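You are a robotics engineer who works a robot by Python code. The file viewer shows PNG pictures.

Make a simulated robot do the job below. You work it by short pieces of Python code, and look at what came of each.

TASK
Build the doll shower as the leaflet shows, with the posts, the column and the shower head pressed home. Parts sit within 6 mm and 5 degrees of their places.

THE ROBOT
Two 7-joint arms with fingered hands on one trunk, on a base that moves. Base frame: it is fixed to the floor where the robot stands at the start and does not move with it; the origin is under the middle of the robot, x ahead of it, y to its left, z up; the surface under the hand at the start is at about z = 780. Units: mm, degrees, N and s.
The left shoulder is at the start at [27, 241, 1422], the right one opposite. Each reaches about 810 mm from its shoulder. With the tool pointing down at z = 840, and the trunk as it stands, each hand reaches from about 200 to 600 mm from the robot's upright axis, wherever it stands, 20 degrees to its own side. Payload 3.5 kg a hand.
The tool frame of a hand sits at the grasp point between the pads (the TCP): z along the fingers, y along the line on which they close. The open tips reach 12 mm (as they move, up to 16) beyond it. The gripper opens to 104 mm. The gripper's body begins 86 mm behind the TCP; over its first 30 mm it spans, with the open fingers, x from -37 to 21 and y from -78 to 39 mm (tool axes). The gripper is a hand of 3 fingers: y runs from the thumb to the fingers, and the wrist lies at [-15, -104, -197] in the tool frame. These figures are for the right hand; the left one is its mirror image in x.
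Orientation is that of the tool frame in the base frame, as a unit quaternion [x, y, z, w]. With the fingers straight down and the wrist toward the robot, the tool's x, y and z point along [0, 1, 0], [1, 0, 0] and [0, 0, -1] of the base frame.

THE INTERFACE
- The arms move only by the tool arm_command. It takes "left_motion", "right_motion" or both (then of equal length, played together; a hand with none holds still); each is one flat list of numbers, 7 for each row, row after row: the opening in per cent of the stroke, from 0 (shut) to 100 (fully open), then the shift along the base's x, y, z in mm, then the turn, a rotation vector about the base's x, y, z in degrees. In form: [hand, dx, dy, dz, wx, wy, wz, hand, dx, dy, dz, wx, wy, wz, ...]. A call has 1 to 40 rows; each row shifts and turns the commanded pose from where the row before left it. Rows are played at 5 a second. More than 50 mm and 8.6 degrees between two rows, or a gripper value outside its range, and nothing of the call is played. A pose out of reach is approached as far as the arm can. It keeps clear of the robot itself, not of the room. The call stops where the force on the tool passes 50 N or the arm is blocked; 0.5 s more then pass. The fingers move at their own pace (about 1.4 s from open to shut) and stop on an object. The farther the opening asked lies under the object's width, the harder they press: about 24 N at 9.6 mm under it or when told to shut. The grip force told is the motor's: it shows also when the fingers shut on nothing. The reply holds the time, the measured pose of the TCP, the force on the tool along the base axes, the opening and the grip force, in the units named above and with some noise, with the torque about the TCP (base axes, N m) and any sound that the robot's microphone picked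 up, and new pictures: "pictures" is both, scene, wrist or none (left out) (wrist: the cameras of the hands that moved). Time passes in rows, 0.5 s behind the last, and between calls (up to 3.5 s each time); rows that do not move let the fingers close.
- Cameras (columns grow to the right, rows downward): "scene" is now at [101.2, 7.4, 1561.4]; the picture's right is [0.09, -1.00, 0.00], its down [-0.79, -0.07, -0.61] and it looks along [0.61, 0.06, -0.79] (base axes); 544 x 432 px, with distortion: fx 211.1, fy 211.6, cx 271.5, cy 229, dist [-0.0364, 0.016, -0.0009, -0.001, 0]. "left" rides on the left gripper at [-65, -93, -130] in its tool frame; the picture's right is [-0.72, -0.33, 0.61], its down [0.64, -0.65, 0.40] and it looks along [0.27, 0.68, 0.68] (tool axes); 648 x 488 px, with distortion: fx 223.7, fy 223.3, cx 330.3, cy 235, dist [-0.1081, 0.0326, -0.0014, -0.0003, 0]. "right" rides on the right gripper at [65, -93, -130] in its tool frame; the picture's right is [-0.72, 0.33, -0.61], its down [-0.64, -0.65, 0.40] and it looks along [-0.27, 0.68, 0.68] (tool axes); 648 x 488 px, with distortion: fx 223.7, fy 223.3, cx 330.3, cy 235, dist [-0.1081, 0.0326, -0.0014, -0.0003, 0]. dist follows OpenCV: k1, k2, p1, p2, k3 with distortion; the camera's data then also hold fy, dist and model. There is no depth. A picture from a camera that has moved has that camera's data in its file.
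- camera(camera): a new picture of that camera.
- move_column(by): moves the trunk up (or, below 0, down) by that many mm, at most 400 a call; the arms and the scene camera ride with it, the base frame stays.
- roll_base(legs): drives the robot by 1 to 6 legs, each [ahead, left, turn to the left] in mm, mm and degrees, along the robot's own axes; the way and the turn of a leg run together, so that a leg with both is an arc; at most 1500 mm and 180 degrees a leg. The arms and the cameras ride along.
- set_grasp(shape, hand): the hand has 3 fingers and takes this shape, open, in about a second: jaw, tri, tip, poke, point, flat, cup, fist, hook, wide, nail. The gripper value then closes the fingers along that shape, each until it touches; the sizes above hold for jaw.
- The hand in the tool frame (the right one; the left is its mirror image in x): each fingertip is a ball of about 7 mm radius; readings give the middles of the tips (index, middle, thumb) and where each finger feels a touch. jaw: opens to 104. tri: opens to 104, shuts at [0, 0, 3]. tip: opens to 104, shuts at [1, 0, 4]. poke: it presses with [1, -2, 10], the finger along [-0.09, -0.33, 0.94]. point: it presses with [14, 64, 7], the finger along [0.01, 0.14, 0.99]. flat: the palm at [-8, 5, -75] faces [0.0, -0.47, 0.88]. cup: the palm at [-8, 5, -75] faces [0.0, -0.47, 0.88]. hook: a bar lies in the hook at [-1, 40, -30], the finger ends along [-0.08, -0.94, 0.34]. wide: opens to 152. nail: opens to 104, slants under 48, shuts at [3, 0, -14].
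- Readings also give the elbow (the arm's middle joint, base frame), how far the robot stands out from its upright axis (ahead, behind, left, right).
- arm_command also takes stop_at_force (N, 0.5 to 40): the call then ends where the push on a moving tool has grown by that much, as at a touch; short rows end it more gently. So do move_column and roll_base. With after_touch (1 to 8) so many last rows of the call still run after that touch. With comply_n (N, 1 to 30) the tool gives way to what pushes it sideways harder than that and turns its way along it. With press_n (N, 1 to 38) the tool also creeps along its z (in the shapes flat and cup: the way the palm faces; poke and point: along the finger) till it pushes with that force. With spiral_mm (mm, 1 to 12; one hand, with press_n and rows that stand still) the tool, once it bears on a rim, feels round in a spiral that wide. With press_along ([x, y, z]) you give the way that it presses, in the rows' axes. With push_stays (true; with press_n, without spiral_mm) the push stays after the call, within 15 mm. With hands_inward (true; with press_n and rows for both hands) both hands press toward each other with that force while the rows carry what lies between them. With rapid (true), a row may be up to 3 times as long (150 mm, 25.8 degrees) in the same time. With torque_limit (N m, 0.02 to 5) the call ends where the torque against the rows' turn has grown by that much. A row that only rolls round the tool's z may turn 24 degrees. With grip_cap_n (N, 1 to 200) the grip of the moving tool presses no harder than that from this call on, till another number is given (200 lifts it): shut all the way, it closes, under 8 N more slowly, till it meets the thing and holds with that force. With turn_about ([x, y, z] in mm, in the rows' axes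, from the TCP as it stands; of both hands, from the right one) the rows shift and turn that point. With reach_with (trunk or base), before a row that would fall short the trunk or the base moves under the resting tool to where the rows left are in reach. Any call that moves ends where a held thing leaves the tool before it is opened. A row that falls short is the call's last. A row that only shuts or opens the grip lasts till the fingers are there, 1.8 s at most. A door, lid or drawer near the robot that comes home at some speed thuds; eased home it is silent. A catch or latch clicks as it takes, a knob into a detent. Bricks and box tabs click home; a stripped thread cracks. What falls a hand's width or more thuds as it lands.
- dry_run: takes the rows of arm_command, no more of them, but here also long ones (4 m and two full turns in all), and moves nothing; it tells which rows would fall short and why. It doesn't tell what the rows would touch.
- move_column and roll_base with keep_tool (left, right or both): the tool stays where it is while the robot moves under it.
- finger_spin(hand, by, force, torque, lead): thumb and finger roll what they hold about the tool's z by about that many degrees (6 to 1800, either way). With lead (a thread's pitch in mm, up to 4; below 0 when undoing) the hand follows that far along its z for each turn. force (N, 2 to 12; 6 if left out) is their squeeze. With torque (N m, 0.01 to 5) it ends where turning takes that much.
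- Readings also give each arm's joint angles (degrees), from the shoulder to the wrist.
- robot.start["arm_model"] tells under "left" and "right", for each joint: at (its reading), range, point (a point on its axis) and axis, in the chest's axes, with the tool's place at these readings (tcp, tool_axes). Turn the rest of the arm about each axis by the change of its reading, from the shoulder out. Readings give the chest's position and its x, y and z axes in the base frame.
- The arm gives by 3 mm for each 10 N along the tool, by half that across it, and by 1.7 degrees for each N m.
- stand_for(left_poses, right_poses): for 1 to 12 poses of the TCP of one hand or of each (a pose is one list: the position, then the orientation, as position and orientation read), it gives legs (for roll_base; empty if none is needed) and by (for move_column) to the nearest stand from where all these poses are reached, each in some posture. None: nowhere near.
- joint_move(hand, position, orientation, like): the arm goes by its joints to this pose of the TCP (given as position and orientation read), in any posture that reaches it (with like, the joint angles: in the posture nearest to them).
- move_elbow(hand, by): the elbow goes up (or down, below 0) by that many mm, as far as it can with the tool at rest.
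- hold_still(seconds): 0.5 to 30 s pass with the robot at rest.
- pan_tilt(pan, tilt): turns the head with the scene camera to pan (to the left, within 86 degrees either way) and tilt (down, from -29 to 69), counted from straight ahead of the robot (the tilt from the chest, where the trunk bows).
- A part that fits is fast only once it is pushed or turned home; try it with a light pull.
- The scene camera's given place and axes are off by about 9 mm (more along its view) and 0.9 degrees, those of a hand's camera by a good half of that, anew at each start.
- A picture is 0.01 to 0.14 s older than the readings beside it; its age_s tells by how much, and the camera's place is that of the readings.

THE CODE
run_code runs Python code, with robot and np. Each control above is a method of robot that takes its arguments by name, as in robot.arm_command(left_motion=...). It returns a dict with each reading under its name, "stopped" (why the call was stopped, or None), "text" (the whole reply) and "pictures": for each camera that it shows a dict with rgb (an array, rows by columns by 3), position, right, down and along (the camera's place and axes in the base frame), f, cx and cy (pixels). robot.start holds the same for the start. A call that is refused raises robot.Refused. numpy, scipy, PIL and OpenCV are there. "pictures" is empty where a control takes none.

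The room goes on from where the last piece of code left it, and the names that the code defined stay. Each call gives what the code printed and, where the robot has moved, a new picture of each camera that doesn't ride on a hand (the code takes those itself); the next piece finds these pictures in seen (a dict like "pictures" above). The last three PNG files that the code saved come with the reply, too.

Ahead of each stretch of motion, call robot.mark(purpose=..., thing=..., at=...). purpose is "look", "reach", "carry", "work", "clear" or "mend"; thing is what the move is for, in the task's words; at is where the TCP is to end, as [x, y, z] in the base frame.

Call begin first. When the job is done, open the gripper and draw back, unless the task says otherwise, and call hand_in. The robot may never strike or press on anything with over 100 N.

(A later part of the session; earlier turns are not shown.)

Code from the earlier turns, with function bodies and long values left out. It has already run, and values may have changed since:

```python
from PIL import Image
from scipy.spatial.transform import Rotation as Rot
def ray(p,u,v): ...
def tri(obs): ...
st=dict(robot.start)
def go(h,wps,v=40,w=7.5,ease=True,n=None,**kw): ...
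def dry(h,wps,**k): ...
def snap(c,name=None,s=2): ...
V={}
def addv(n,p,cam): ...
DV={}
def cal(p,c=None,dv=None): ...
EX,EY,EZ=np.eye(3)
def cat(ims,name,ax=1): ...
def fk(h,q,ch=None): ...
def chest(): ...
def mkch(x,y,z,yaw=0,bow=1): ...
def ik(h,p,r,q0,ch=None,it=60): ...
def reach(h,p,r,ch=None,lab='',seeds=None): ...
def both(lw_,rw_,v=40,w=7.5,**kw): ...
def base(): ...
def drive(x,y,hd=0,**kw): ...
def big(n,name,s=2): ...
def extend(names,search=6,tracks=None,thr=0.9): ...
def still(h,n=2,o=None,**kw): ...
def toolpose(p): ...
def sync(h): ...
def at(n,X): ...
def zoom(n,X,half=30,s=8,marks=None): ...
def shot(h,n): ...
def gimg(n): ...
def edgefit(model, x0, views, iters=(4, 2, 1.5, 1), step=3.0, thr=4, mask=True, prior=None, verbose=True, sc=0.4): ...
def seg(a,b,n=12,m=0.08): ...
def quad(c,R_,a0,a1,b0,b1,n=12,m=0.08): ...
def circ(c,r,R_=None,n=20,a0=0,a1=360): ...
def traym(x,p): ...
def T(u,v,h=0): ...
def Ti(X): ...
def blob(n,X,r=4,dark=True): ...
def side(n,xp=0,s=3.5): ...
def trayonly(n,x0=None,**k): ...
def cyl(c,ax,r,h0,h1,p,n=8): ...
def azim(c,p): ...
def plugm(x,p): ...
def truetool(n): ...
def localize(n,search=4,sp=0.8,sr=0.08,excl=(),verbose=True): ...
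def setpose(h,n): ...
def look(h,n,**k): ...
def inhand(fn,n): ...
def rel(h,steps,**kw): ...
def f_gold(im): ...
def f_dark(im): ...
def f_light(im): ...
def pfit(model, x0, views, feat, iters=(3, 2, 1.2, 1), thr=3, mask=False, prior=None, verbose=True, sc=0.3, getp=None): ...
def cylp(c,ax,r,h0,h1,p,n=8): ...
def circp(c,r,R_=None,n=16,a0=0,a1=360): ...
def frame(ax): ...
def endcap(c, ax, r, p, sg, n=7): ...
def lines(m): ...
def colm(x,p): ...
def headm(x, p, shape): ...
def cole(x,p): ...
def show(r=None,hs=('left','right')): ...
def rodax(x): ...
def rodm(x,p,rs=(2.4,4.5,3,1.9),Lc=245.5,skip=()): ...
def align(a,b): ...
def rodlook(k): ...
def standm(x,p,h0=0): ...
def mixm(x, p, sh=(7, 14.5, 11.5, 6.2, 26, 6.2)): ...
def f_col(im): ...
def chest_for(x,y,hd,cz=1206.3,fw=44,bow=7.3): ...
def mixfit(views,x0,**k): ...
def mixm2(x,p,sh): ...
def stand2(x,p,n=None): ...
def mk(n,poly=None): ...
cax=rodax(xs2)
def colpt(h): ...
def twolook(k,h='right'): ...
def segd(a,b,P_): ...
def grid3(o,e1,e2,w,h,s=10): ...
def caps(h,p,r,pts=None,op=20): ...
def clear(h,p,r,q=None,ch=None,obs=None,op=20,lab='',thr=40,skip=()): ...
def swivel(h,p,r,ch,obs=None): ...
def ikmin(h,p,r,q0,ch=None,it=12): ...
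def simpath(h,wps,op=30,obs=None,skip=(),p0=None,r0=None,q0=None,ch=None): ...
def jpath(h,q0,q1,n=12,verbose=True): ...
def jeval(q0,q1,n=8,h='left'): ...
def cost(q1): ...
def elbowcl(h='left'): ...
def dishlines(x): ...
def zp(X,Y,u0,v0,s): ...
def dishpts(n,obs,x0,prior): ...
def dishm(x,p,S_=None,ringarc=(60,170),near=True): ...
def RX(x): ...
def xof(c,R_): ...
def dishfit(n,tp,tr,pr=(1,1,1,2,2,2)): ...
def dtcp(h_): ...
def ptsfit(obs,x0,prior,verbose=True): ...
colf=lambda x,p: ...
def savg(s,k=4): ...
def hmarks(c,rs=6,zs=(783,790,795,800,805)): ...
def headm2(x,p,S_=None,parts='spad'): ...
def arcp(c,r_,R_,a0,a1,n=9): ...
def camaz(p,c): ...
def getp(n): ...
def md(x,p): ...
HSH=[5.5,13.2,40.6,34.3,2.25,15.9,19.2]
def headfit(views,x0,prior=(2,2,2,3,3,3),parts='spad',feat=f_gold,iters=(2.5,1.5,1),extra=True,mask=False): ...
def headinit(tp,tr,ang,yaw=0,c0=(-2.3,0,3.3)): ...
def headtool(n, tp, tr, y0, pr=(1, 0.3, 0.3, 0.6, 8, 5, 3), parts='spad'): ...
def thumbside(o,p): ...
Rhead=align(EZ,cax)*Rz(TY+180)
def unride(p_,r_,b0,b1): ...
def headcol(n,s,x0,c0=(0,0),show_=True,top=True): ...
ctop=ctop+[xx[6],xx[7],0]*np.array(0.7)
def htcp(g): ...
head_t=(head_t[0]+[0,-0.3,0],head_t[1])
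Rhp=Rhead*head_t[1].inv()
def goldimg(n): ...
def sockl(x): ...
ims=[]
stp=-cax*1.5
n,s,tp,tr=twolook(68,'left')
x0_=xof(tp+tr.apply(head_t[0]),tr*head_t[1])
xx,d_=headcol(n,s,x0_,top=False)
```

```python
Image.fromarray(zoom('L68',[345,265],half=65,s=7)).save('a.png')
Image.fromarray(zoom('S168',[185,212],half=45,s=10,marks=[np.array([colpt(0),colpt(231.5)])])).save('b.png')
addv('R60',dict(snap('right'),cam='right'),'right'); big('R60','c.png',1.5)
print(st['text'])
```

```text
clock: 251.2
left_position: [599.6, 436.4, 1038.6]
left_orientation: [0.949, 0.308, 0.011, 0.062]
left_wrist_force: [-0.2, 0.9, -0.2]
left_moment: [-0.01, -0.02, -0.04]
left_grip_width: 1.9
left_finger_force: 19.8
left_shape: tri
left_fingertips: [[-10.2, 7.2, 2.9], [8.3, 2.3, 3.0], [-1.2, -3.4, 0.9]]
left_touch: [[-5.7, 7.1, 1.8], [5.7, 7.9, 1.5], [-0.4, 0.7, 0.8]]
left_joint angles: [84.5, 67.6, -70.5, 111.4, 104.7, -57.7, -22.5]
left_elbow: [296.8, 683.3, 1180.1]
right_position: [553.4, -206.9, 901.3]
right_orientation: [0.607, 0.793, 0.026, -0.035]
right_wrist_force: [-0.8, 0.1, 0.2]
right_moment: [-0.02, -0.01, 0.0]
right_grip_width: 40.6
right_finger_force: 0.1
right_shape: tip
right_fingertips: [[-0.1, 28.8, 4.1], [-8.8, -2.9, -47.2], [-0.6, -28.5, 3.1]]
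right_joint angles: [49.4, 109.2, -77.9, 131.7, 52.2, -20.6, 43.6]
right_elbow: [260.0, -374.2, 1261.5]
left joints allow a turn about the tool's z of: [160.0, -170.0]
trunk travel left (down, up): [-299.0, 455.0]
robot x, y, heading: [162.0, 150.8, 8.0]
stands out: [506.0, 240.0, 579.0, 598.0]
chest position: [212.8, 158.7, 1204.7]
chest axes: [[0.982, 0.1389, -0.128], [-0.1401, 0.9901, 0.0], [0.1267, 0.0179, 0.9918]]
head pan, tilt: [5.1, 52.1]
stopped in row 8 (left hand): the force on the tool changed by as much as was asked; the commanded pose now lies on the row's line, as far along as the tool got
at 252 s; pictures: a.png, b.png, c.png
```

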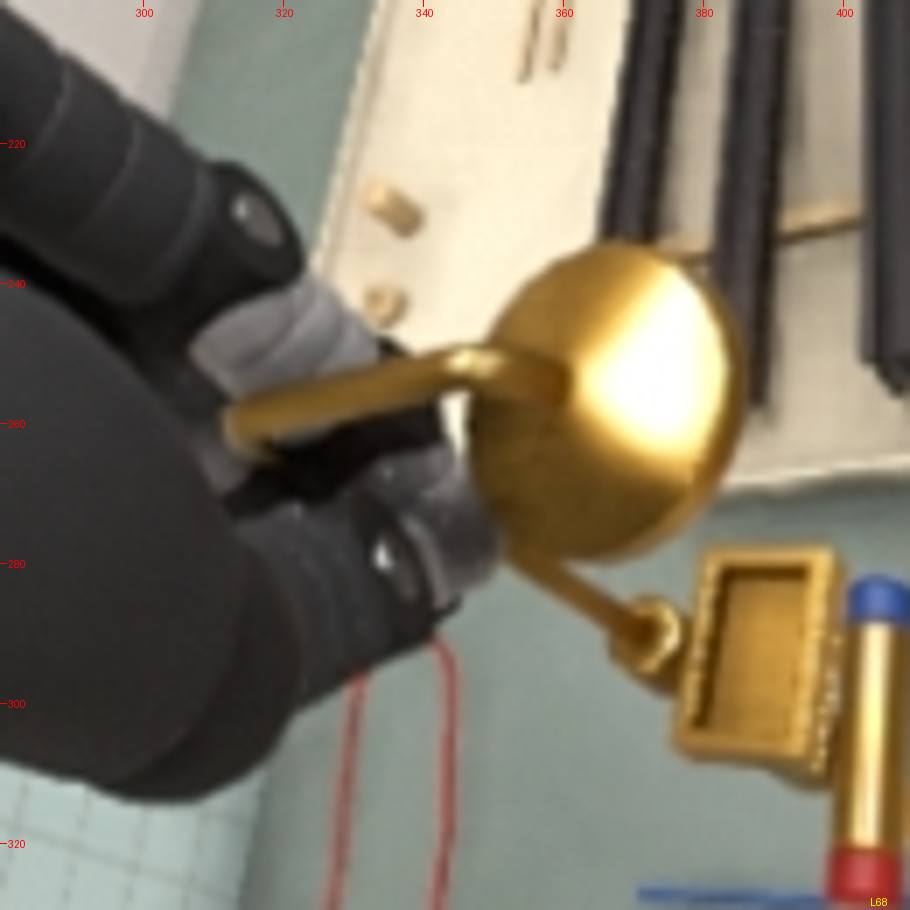

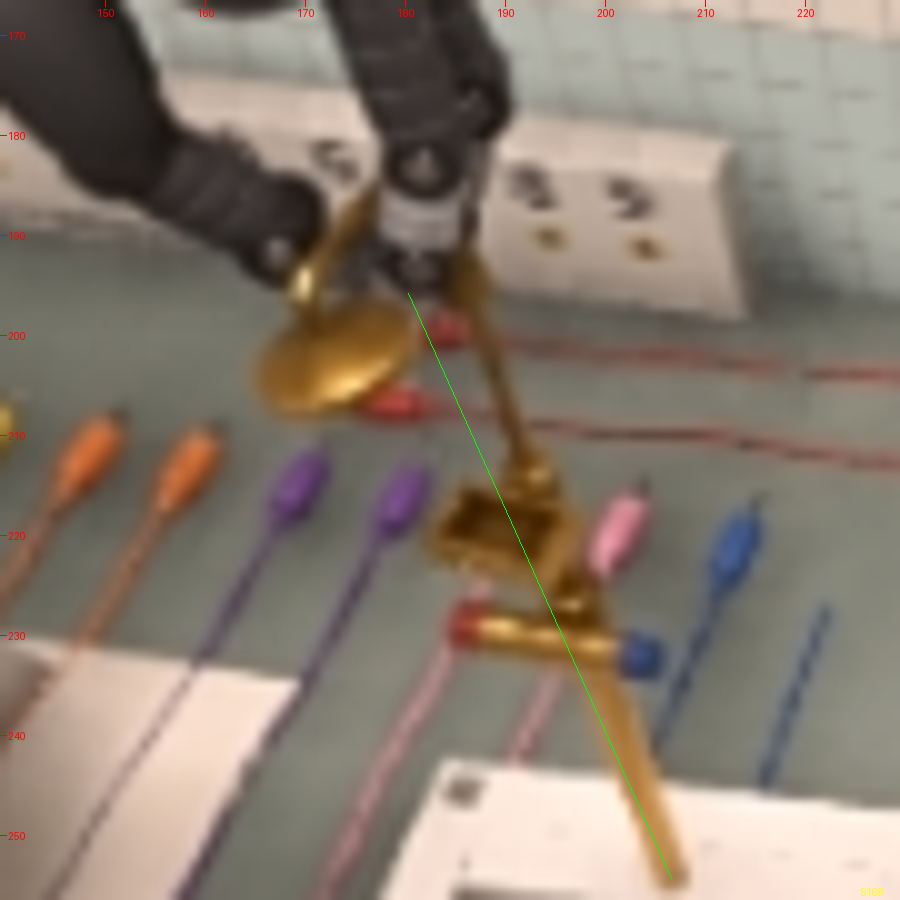

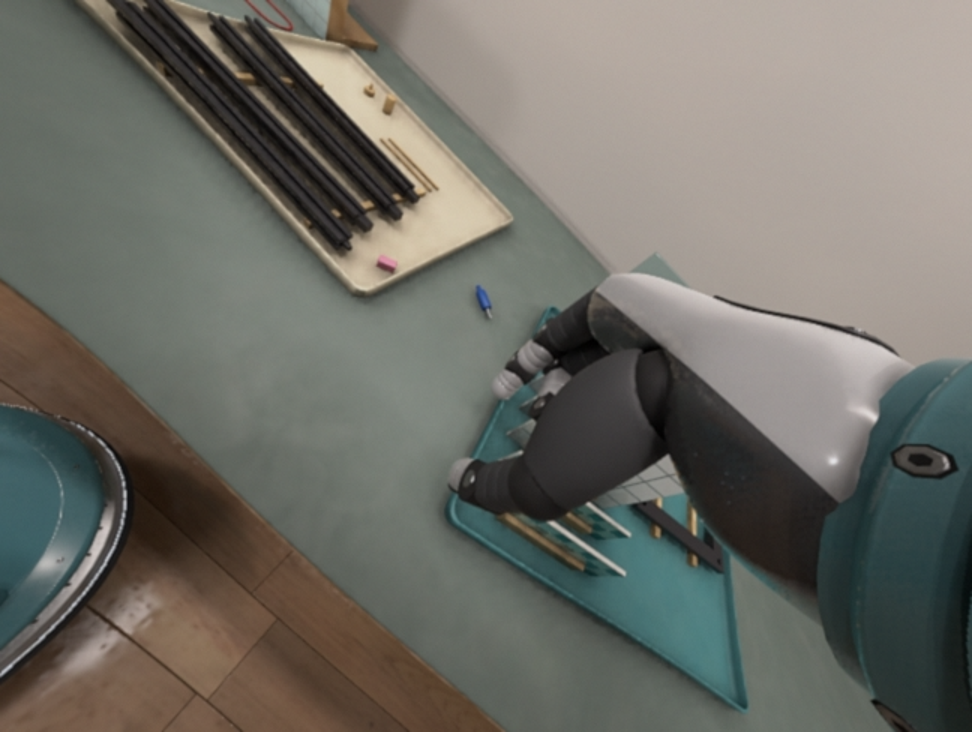

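```python
pL,pS=cal('L68'),cal('S168')
def Lz(X,Y): return (300+(X-144)/7,220+(Y-144)/7)
def Sz(X,Y): return (150+(X-105)/10,170+(Y-35)/10)
print('disc apex',tri([(pL,*Lz(560,385)),(pS,*Sz(315,330))]))
print('elbow2',tri([(pL,*Lz(485,362)),(pS,*Sz(303,282))]))
print('dish ring top',tri([(pL,*Lz(640,632)),(pS,*Sz(527,470))]),colpt(178.2))
cb=colpt(0)
def colm2(x,p):
    ax=align(EZ,EZ).apply(np.array([x[0],x[1],1000.])); ax/=np.linalg.norm(ax)
    c=cb+[x[2],x[3],0]
    return cylp(c,ax,1.9,185,208,p,10)+(cylp(c,ax,4.5,10,100,p,16) if p['f']<215 else [])
xc_=pfit(colm2,[15,-25,0,0],['L68','S168'],f_gold,iters=(4,3,2,1),thr=5,prior=[40,40,.3,.3])
ax68=np.array([xc_[0],xc_[1],1000.]); ax68/=np.linalg.norm(ax68); top68=cb+ax68*231.5; print(top68,top68-ctop,'tool',tr.inv().apply(top68-tp))
ob=[('L68',(HSH[2],0,25),Lz(560,385),1),('S168',(HSH[2],0,25),Sz(315,330),1),('L68',(HSH[2]-2.5,0,32),Lz(490,362),.7),('S168',(HSH[2]-2.5,0,32),Sz(303,282),.7),('L68',(2,0,32),Lz(243,425),.7),('L68',(HSH[2],0,19),Lz(600,403),.5),('S168',(HSH[2],0,19),Sz(337,355),.5)]
x68=ptsfit(ob,np.r_[top68-[0,0,3],-176,0,3],[3,3,3,10,8,8])
xx,d_=headcol('L68','S168',x68,c0=(top68-ctop)[:2],top=False,show_=False)
cat([zoom('L68',[345,265],half=48,s=7,marks=sockl(xx[:6])+lines(headm2(xx[:6],pL,None,'d'))+[np.array([cb,top68])]),zoom('S168',[180,200],half=26,s=13,marks=sockl(xx[:6])+lines(headm2(xx[:6],pS,None,'d'))+[np.array([cb,top68])])],'a.png')
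print('socket bottom in tool',tr.inv().apply(xx[:3]-tp),'pipe top',tr.inv().apply(xx[:3]+RX(xx).apply([0,0,34])-tp))
```

```text
disc apex (array([ 567. ,  426.4, 1057. ]), array([0., 0.]))
elbow2 (array([ 570.1,  427.6, 1065.4]), array([0.5, 0.5]))
dish ring top (array([605.4, 424.1, 979.1]), array([0.6, 0.6])) [601.7 432.1 981. ]
fit [ 11.57 -27.8    0.01   0.03] sd [1.66 1.42 0.27 0.25] n 68 med 0.22
[ 606.1  422.8 1034.2] [  4.9 -10.2  -0.1] tool [-2.4 14.9  5.8]
[ 605.53  425.14 1029.26 -177.43   -6.58    4.22] sd [0.5  1.16 0.53 0.64 1.96 0.76] 
 res [-0.13 -0.21 -0.03 -0.09  0.11  0.25  0.22  0.65 -0.01 -0.04 -0.16  0.   -0.48 -0.05]
fit [ 607.56  423.22 1028.62 -176.61  -10.39    3.38    4.29   -8.85    3.07] sd [0.25 0.41 0.26 0.43 0.49 0.55 0.16 0.09 0.26] n 146 med 0.2
offset from axis [ 2.  -0.8  0. ] gap -5.71
socket bottom in tool [-0.9 14.7 11.5] pipe top [  3.8  15.  -22.2]
at 252 s; pictures: a.png
```

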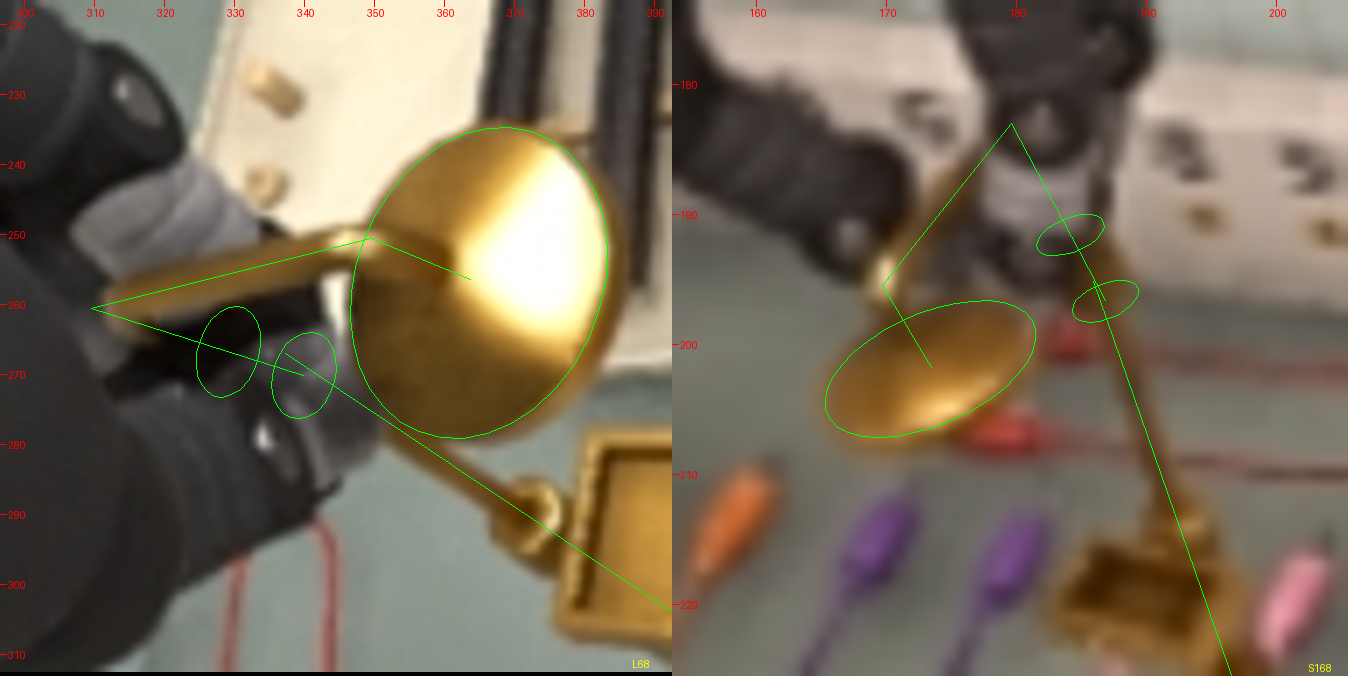

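```python
def ontool(p,uv,tp,tr,ax,val):
    o=tr.inv().apply(np.array(p['position'])-tp); d=tr.inv().apply(ray(p,*uv)); return o+d*(val-o[ax])/d[ax]
X,res=tri([(pL,*Lz(247,220)),(pS,*Sz(425,165))]); print('index PIP cap',tr.inv().apply(X-tp),res)
print('index DIP cap',ontool(pS,Sz(425,268),tp,tr,0,-18))
X,res=tri([(pL,*Lz(385,565)),(pS,*Sz(280,252))]); print('thumb IP cap',tr.inv().apply(X-tp),res)
Rh_=RX(xx)
for lab,a in (('sock bot',(0,0,0)),('sock top',(0,0,13)),('pipe20',(0,0,22)),('pipe top',(0,0,30)),('arm8',(8,0,34.3)),('arm16',(16,0,34.3)),('disc',(40.6,0,19))):
    print(lab,tr.inv().apply(xx[:3]+Rh_.apply(a)-tp))
# open hand pictures for finger geometry
for k,(pip,dip) in {'L31':((315.5,220),(332,238.5)),'L34':((315.3,225),(337,247))}.items():
    t_,r_=toolpose(V[k]); print(k,[ontool(cal(k),uv,t_,r_,0,-18) for uv in (pip,dip)])
t_,r_=toolpose(V['L67']); 
Image.fromarray(zoom('L68',[325,258],half=32,s=14)).save('a.png')
im=zoom('L68',[325,258],half=32,s=14).astype(float); Image.fromarray(np.clip(255*(im/255)**0.5,0,255).astype('u1')).save('a.png')
im=zoom('S168',[180,188],half=22,s=20).astype(float); Image.fromarray(np.clip(255*(im/255)**0.6,0,255).astype('u1')).save('b.png')
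```

```text
index PIP cap [-16.6  22.4 -34.9] [0. 0.]
index DIP cap [-18.   12.8 -13.6]
thumb IP cap [ -7.7 -12.  -20.4] [0.4 0.4]
sock bot [-0.9 14.7 11.5]
sock top [ 0.9 14.8 -1.4]
pipe20 [  2.1  14.9 -10.3]
pipe top [  3.2  15.  -18.3]
arm8 [ -2.9  10.8 -23.5]
arm16 [ -9.6   6.5 -24.4]
disc [-32.3  -6.7 -12.3]
L31 [array([-18. ,  38.6, -28.5]), array([-18. ,  24.5, -14.7])]
L34 [array([-18. ,  29.2, -32.8]), array([-18. ,  15.3, -13.3])]
at 252 s; pictures: a.png, b.png
```

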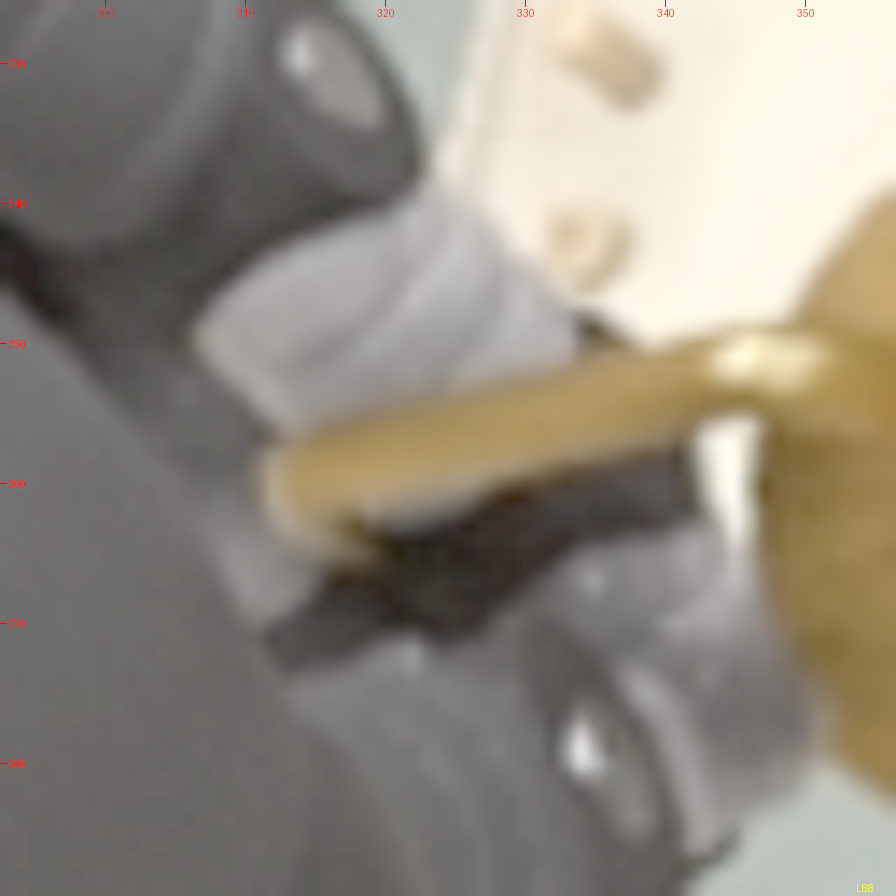

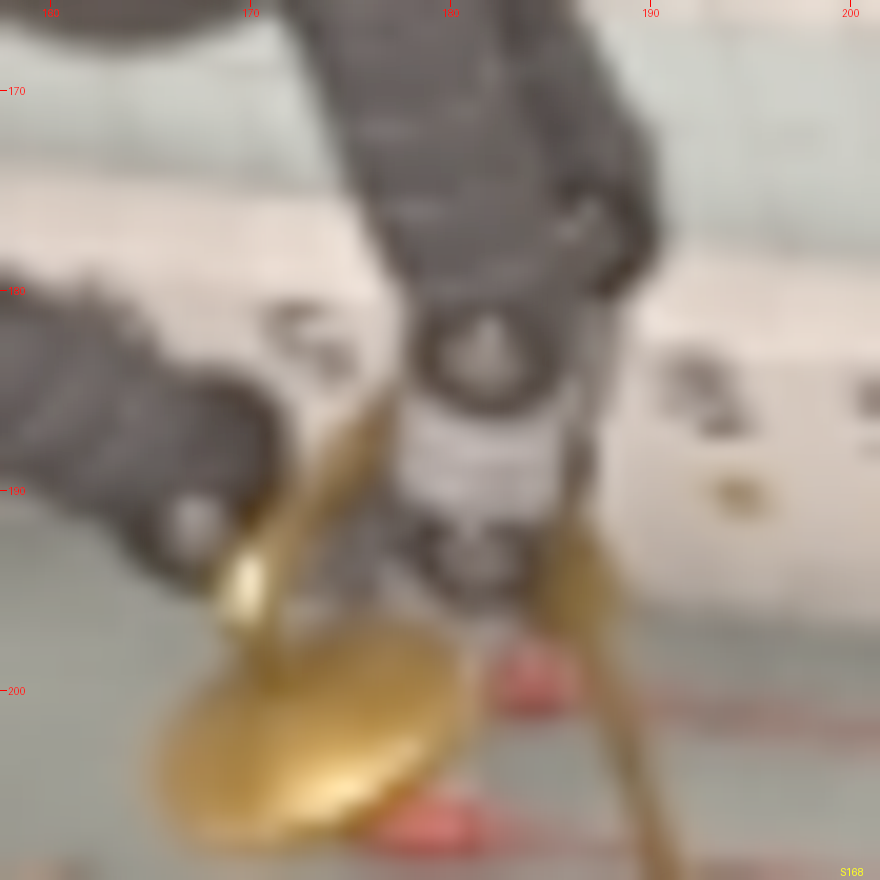

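```python
robot.mark(purpose='mend',thing='shower head (socket slipped between the fingers)',at=[float(a) for a in tp+[-4.5,9.5,0]])
x68=xx[:6].copy(); head_t=(tr.inv().apply(x68[:3]-tp), tr.inv()*RX(x68))
piv=top68-[0,0,3]; dR=Rot.from_rotvec(np.radians([4,-1.5,0]))
pn=piv+(ctop-top68)*[0.92,0.92,0]+dR.apply(tp-piv)-[0,0,0.3]
go('left',[(pn,dR*tr,0)],v=4,w=2,stop_at_force=3)
def headstate(k,x0=None,c0=(0,0),prior_tool=True):
    global n,s,tp,tr,xx
    n,s,tp,tr=twolook(k,'left'); savg(s)
    if x0 is None: x0=xof(tp+tr.apply(head_t[0]),tr*head_t[1])
    print('start',np.round(x0,1))
    xx,d_=headcol(n,s,x0,c0=c0,top=False,show_=False); xx,d_=headcol(n,s,xx[:6],c0=xx[6:8],top=False,show_=False)
    ct_=ctop+[xx[6],xx[7],0]; mk=lambda k_:sockl(xx[:6])+lines(headm2(xx[:6],cal(k_),None,'d'))+[np.array([ct_-cax*50,ct_])]
    cat([zoom(n,xx[:3]+[-15,0,15],half=48,s=7,marks=mk(n)),zoom(s,xx[:3]+[-12,0,5],half=26,s=13,marks=mk(s))],'a.png')
    cat([zoom(n,xx[:3]+[-15,0,15],half=48,s=7),zoom(s,xx[:3]+[-12,0,5],half=26,s=13)],'b.png')
    print('socket bottom in tool',tr.inv().apply(xx[:3]-tp))
headstate(69)
```

```text
t 253.1 stopped None
left [ 594.7  445.4 1040.9] rv [  0.   -5.7 -54.2] F [-0.1, -0.2, 0.7] M [0.0, -0.02, 0.03] w 0.0 gf 9.5 J [85.4, 68.9, -70.6, 113.8, 101.3, -58.9, -21.4]
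  touch left [[-5.3, 9.9, -22.3], None, None] tips [[-7.5, 0.8, 2.8], [8.4, -0.1, 2.1], [-0.2, 0.7, 0.0]]
loc L69 144 med 0.23 [ 0.55  0.27  0.24 -0.08 -0.07 -0.06] sd [0.28 0.19 0.13]
loc S169 322 med 0.11 [ 0.19 -0.09  0.01  0.01 -0.02 -0.01] sd [0.25 0.25 0.17]
start [ 602.8  432.7 1028.7 -176.8   -6.6    1.9]
fit [ 602.85  432.18 1030.43 -178.93   -8.51   -2.06    0.34   -0.94    1.24] sd [0.24 0.25 0.3  0.28 0.37 0.6  0.16 0.1  0.29] n 142 med 0.16
offset from axis [1.2 0.2 0. ] gap -3.88
fit [ 602.92  431.22 1030.72 -180.17   -9.72   -2.35    0.29   -1.02    1.56] sd [0.24 0.28 0.3  0.31 0.39 0.61 0.16 0.1  0.29] n 146 med 0.16
offset from axis [ 1.4 -0.7  0. ] gap -3.61
socket bottom in tool [-1.6 16.2  9.5]
at 253 s; pictures: scene, a.png, b.png
```

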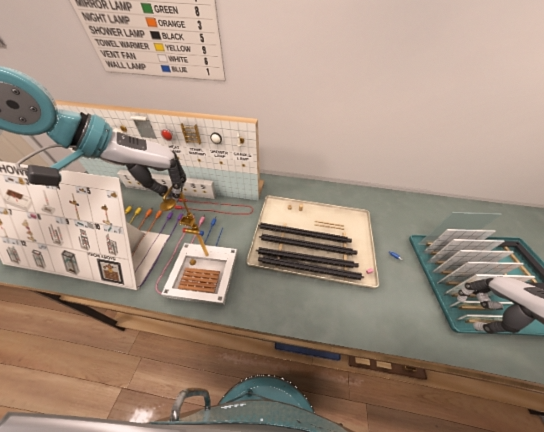

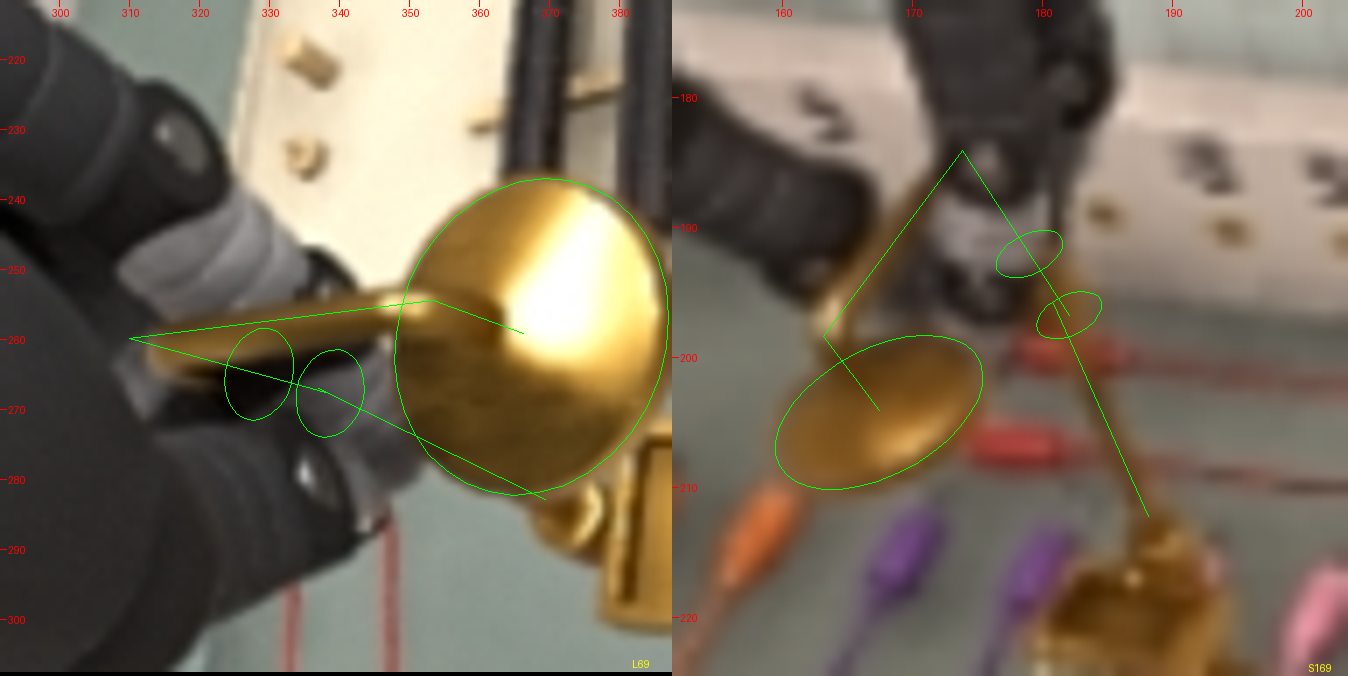

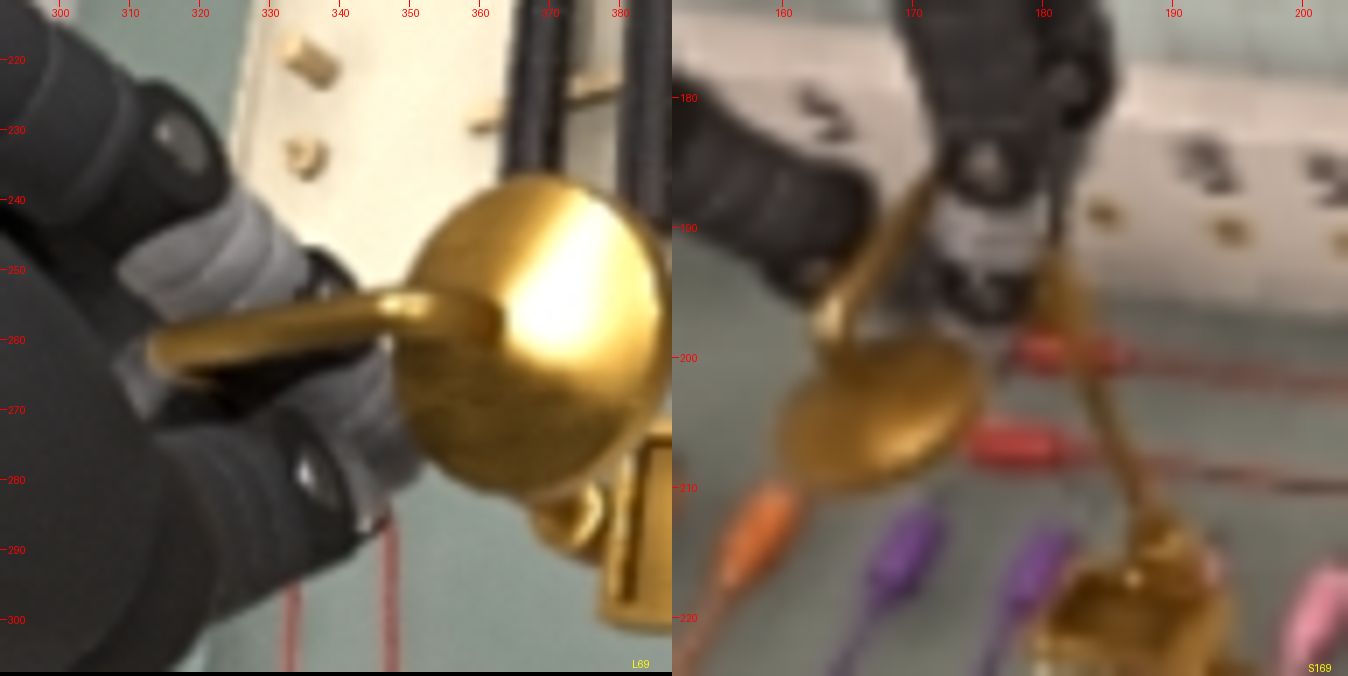

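```python
head_t=(tr.inv().apply(xx[:3]-tp), tr.inv()*RX(xx[:6]))
d=tr.apply([0,2.2,1.8]); print(d)
rel('left',[d/3]*3,stop_at_force=3)
x0_=xx[:6]+[0,0,-1.5,2,3,-2]
headstate(70,x0_,c0=xx[6:8])
```

```text
[ 1.4 -1.9 -1.6]
t 254.2 stopped None
left [ 595.2  443.7 1041.6] rv [  0.   -5.7 -54.3] F [0.0, -0.1, 2.9] M [0.0, -0.03, 0.02] w 0.0 gf 15.1 J [85.4, 68.7, -70.6, 113.8, 101.1, -58.8, -21.2]
  touch left [[-6.4, 11.2, -14.0], [3.5, 14.7, -3.1], None] tips [[-7.5, 0.8, 2.8], [7.6, 0.9, 2.1], [-0.8, 1.0, 0.8]]
loc L70 144 med 0.22 [ 0.97 -0.29 -1.12  0.    0.1  -0.03] sd [0.28 0.19 0.13]
loc S170 326 med 0.11 [ 0.21 -0.03  0.06  0.01 -0.02 -0.01] sd [0.25 0.25 0.17]
start [ 602.9  431.2 1029.2 -178.2   -6.7   -4.3]
fit [ 602.34  429.16 1030.26 -180.71  -10.65   -0.55    1.09   -2.19    1.5 ] sd [0.24 0.29 0.32 0.3  0.42 0.62 0.16 0.1  0.3 ] n 132 med 0.15
offset from axis [-0.  -1.6  0. ] gap -4.06
fit [ 601.96  428.09 1030.34 -181.83  -11.95    0.13    1.11   -2.21    1.97] sd [0.24 0.24 0.31 0.25 0.34 0.6  0.16 0.1  0.29] n 139 med 0.16
offset from axis [-0.4 -2.6  0. ] gap -4.0
socket bottom in tool [-4.  16.4  9.9]
at 254 s; pictures: scene, a.png, b.png
```

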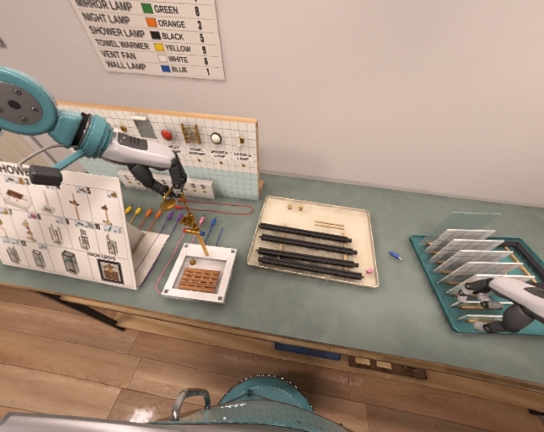

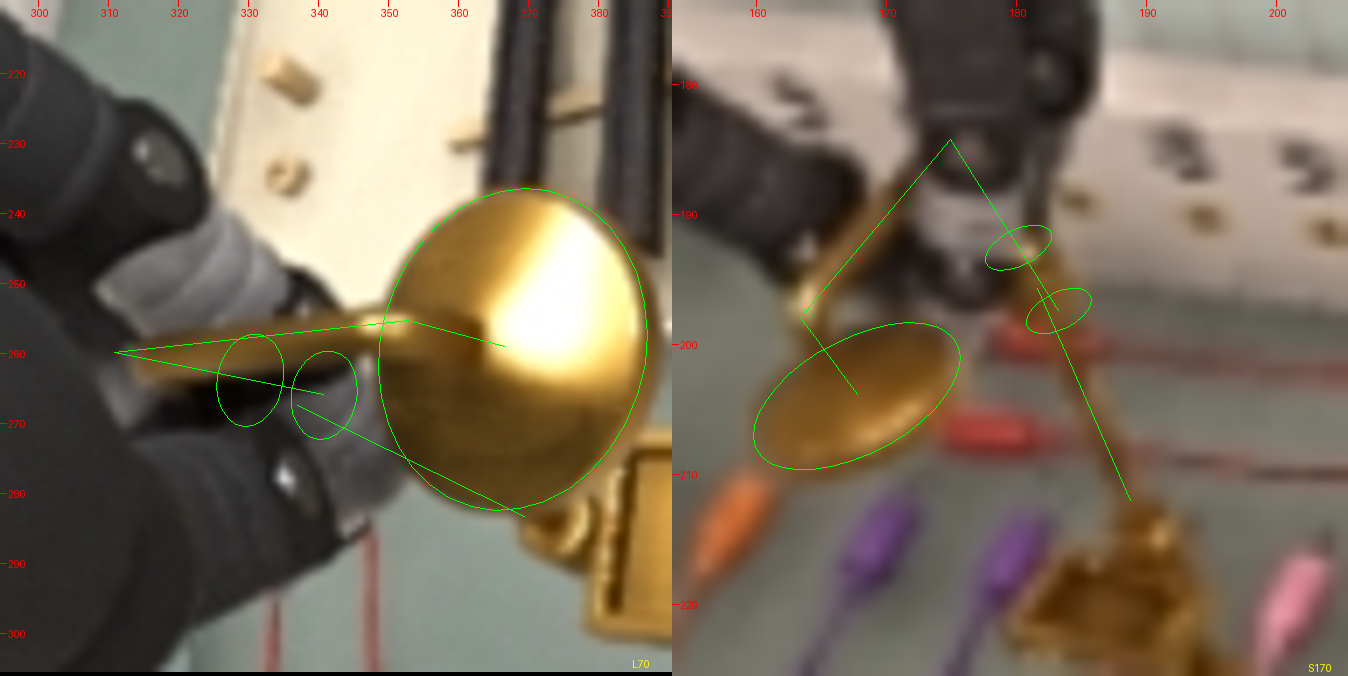

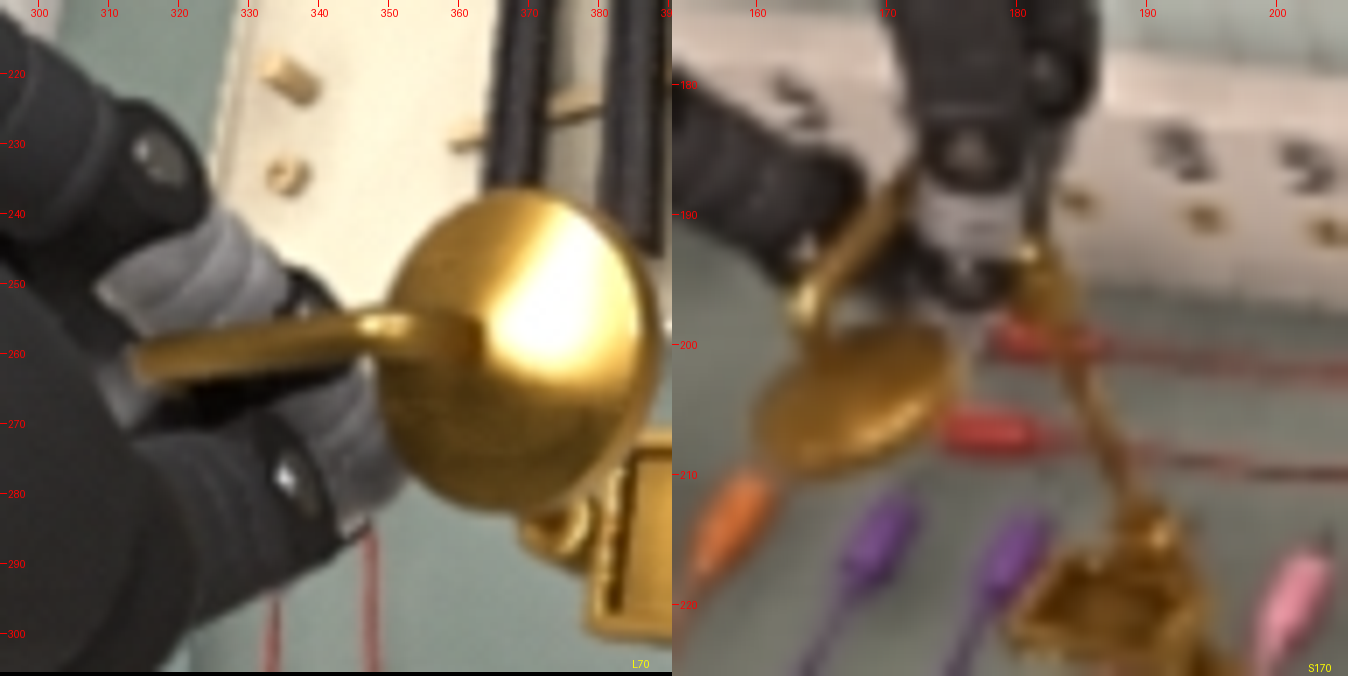

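```python
head_t=(tr.inv().apply(xx[:3]+[0.3,2,0]-tp), tr.inv()*RX(xx[:6]+[0,0,0,2,2,-1]))
piv=ctop+[xx[6],xx[7],-2]; dR=Rot.from_rotvec(np.radians([8,0,0]))
pn=piv+[-0.8,1.6,0]+dR.apply(tp-piv)
x=dry('left',[(pn,dR*tr)])
go('left',[(pn,dR*tr,0)],v=4,w=2,stop_at_force=4)
headstate(71)
```

```text
every row is in reach
left fingertips at the last pose, as now bent (base frame): [[590.0, 440.0, 1037.0], [602.0, 450.0, 1039.0], [595.0, 443.0, 1041.0]]
t 255.5 stopped None
left [ 595.3  444.7 1041.3] rv [  7.4  -1.9 -54.6] F [0.6, 0.1, 0.8] M [-0.05, -0.01, 0.01] w 0.0 gf 9.4 J [88.7, 65.7, -71.8, 116.2, 93.1, -64.9, -15.2]
  touch left [[-5.3, 13.2, -12.2], [3.0, 14.8, -11.4], None] tips [[-9.0, 2.5, 3.0], [10.4, -4.3, -0.4], [-2.1, 4.2, -0.8]]
loc L71 142 med 0.2 [ 0.68 -1.63 -0.95 -0.07  0.01  0.05] sd [0.25 0.18 0.12]
loc S171 324 med 0.11 [ 0.17 -0.14  0.05  0.   -0.02 -0.01] sd [0.24 0.25 0.17]
start [ 601.5  431.8 1029.2 -179.9   -2.    -0.8]
fit [ 604.47  429.02 1030.32 -180.3    -6.53   -3.32    5.5    -1.84    1.06] sd [0.25 0.23 0.35 0.25 0.35 0.66 0.2  0.11 0.32] n 137 med 0.18
offset from axis [-2.3 -2.1  0. ] gap -3.99
fit [ 604.69  428.5  1030.54 -180.8    -7.17   -3.78    5.92   -1.79    1.  ] sd [0.24 0.17 0.35 0.2  0.29 0.64 0.19 0.11 0.31] n 136 med 0.16
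offset from axis [-2.5 -2.7  0. ] gap -3.78
socket bottom in tool [-1.7 19.5  8.5]
at 256 s; pictures: scene, a.png, b.png
```

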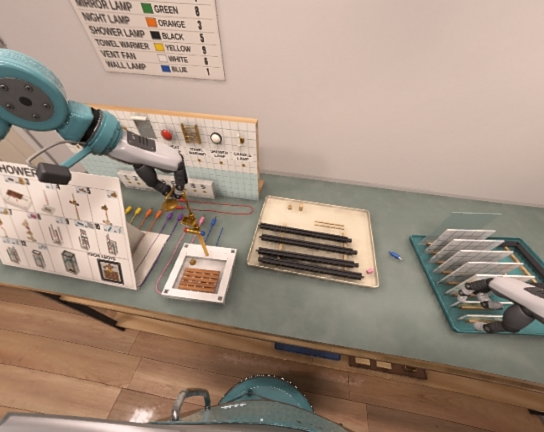

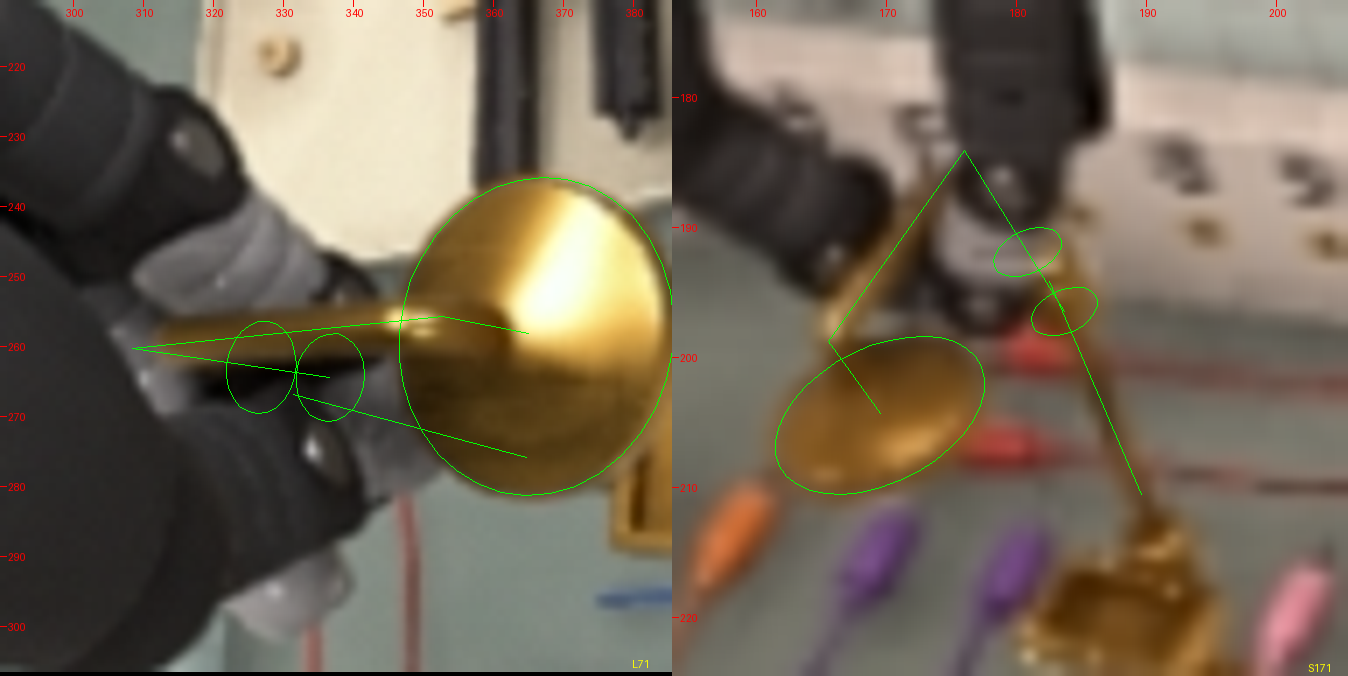

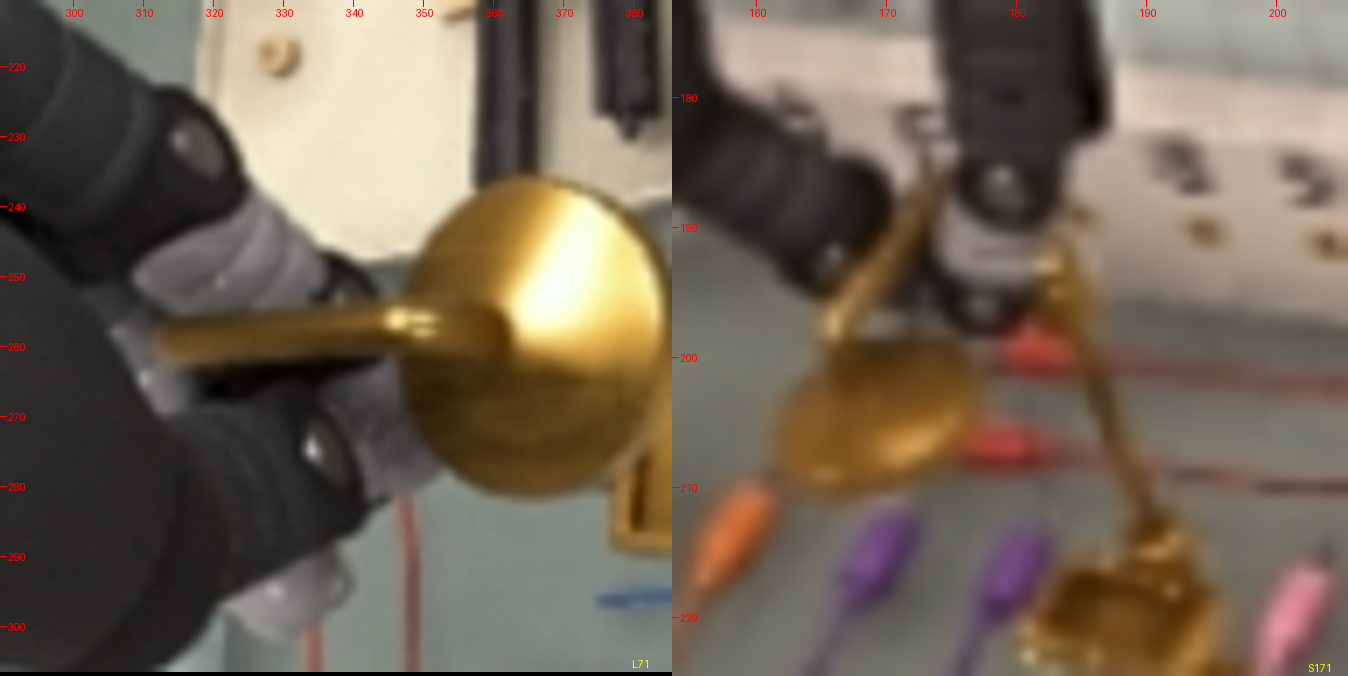

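```python
x71=xx[:6].copy(); c71=xx[6:8].copy()
sl=np.array([0,0.40,-0.917]); d=tr.apply(sl*6)+[-2,1,0]; print(d)
rel('left',[d/4]*4,stop_at_force=3)
x0_=x71+[-2,1,0,0,0,0]
headstate(72,x0_,c0=c71*[.5,.5])
```

```text
[-1.1 -1.5  5.4]
t 257.6 stopped None
left [ 594.5  444.3 1045.5] rv [  7.3  -1.9 -54.6] F [0.2, 0.3, 0.4] M [-0.02, -0.03, 0.03] w 0.0 gf 14.1 J [89.2, 65.7, -71.5, 116.4, 93.5, -65.5, -14.9]
  touch left [[-3.6, 10.8, -18.4], [2.4, 14.4, -14.2], None] tips [[-7.5, 1.6, 3.6], [9.9, -6.4, -1.6], [-1.0, 4.1, -0.1]]
loc L72 142 med 0.2 [ 0.99 -0.36 -1.06 -0.03  0.03  0.08] sd [0.26 0.18 0.12]
loc S172 328 med 0.1 [ 0.15 -0.06  0.    0.01 -0.02 -0.01] sd [0.24 0.25 0.17]
start [ 602.7  429.5 1030.5 -180.8   -7.2   -3.8]
fit [ 605.04  429.36 1030.53 -180.09   -9.64   -4.99    6.24   -2.52    2.43] sd [0.46 0.15 0.49 0.2  0.31 1.09 0.19 0.09 0.46] n 132 med 0.23
offset from axis [-2.5 -1.1 -0. ] gap -3.77
fit [ 606.5   429.26 1031.25 -180.26  -10.01   -6.82    5.03   -3.77    2.34] sd [0.39 0.14 0.48 0.19 0.31 1.04 0.19 0.1  0.46] n 126 med 0.22
offset from axis [0.2 0.1 0. ] gap -3.05
socket bottom in tool [ 0.9 19.7 12.6]
at 258 s; pictures: scene, a.png, b.png
```

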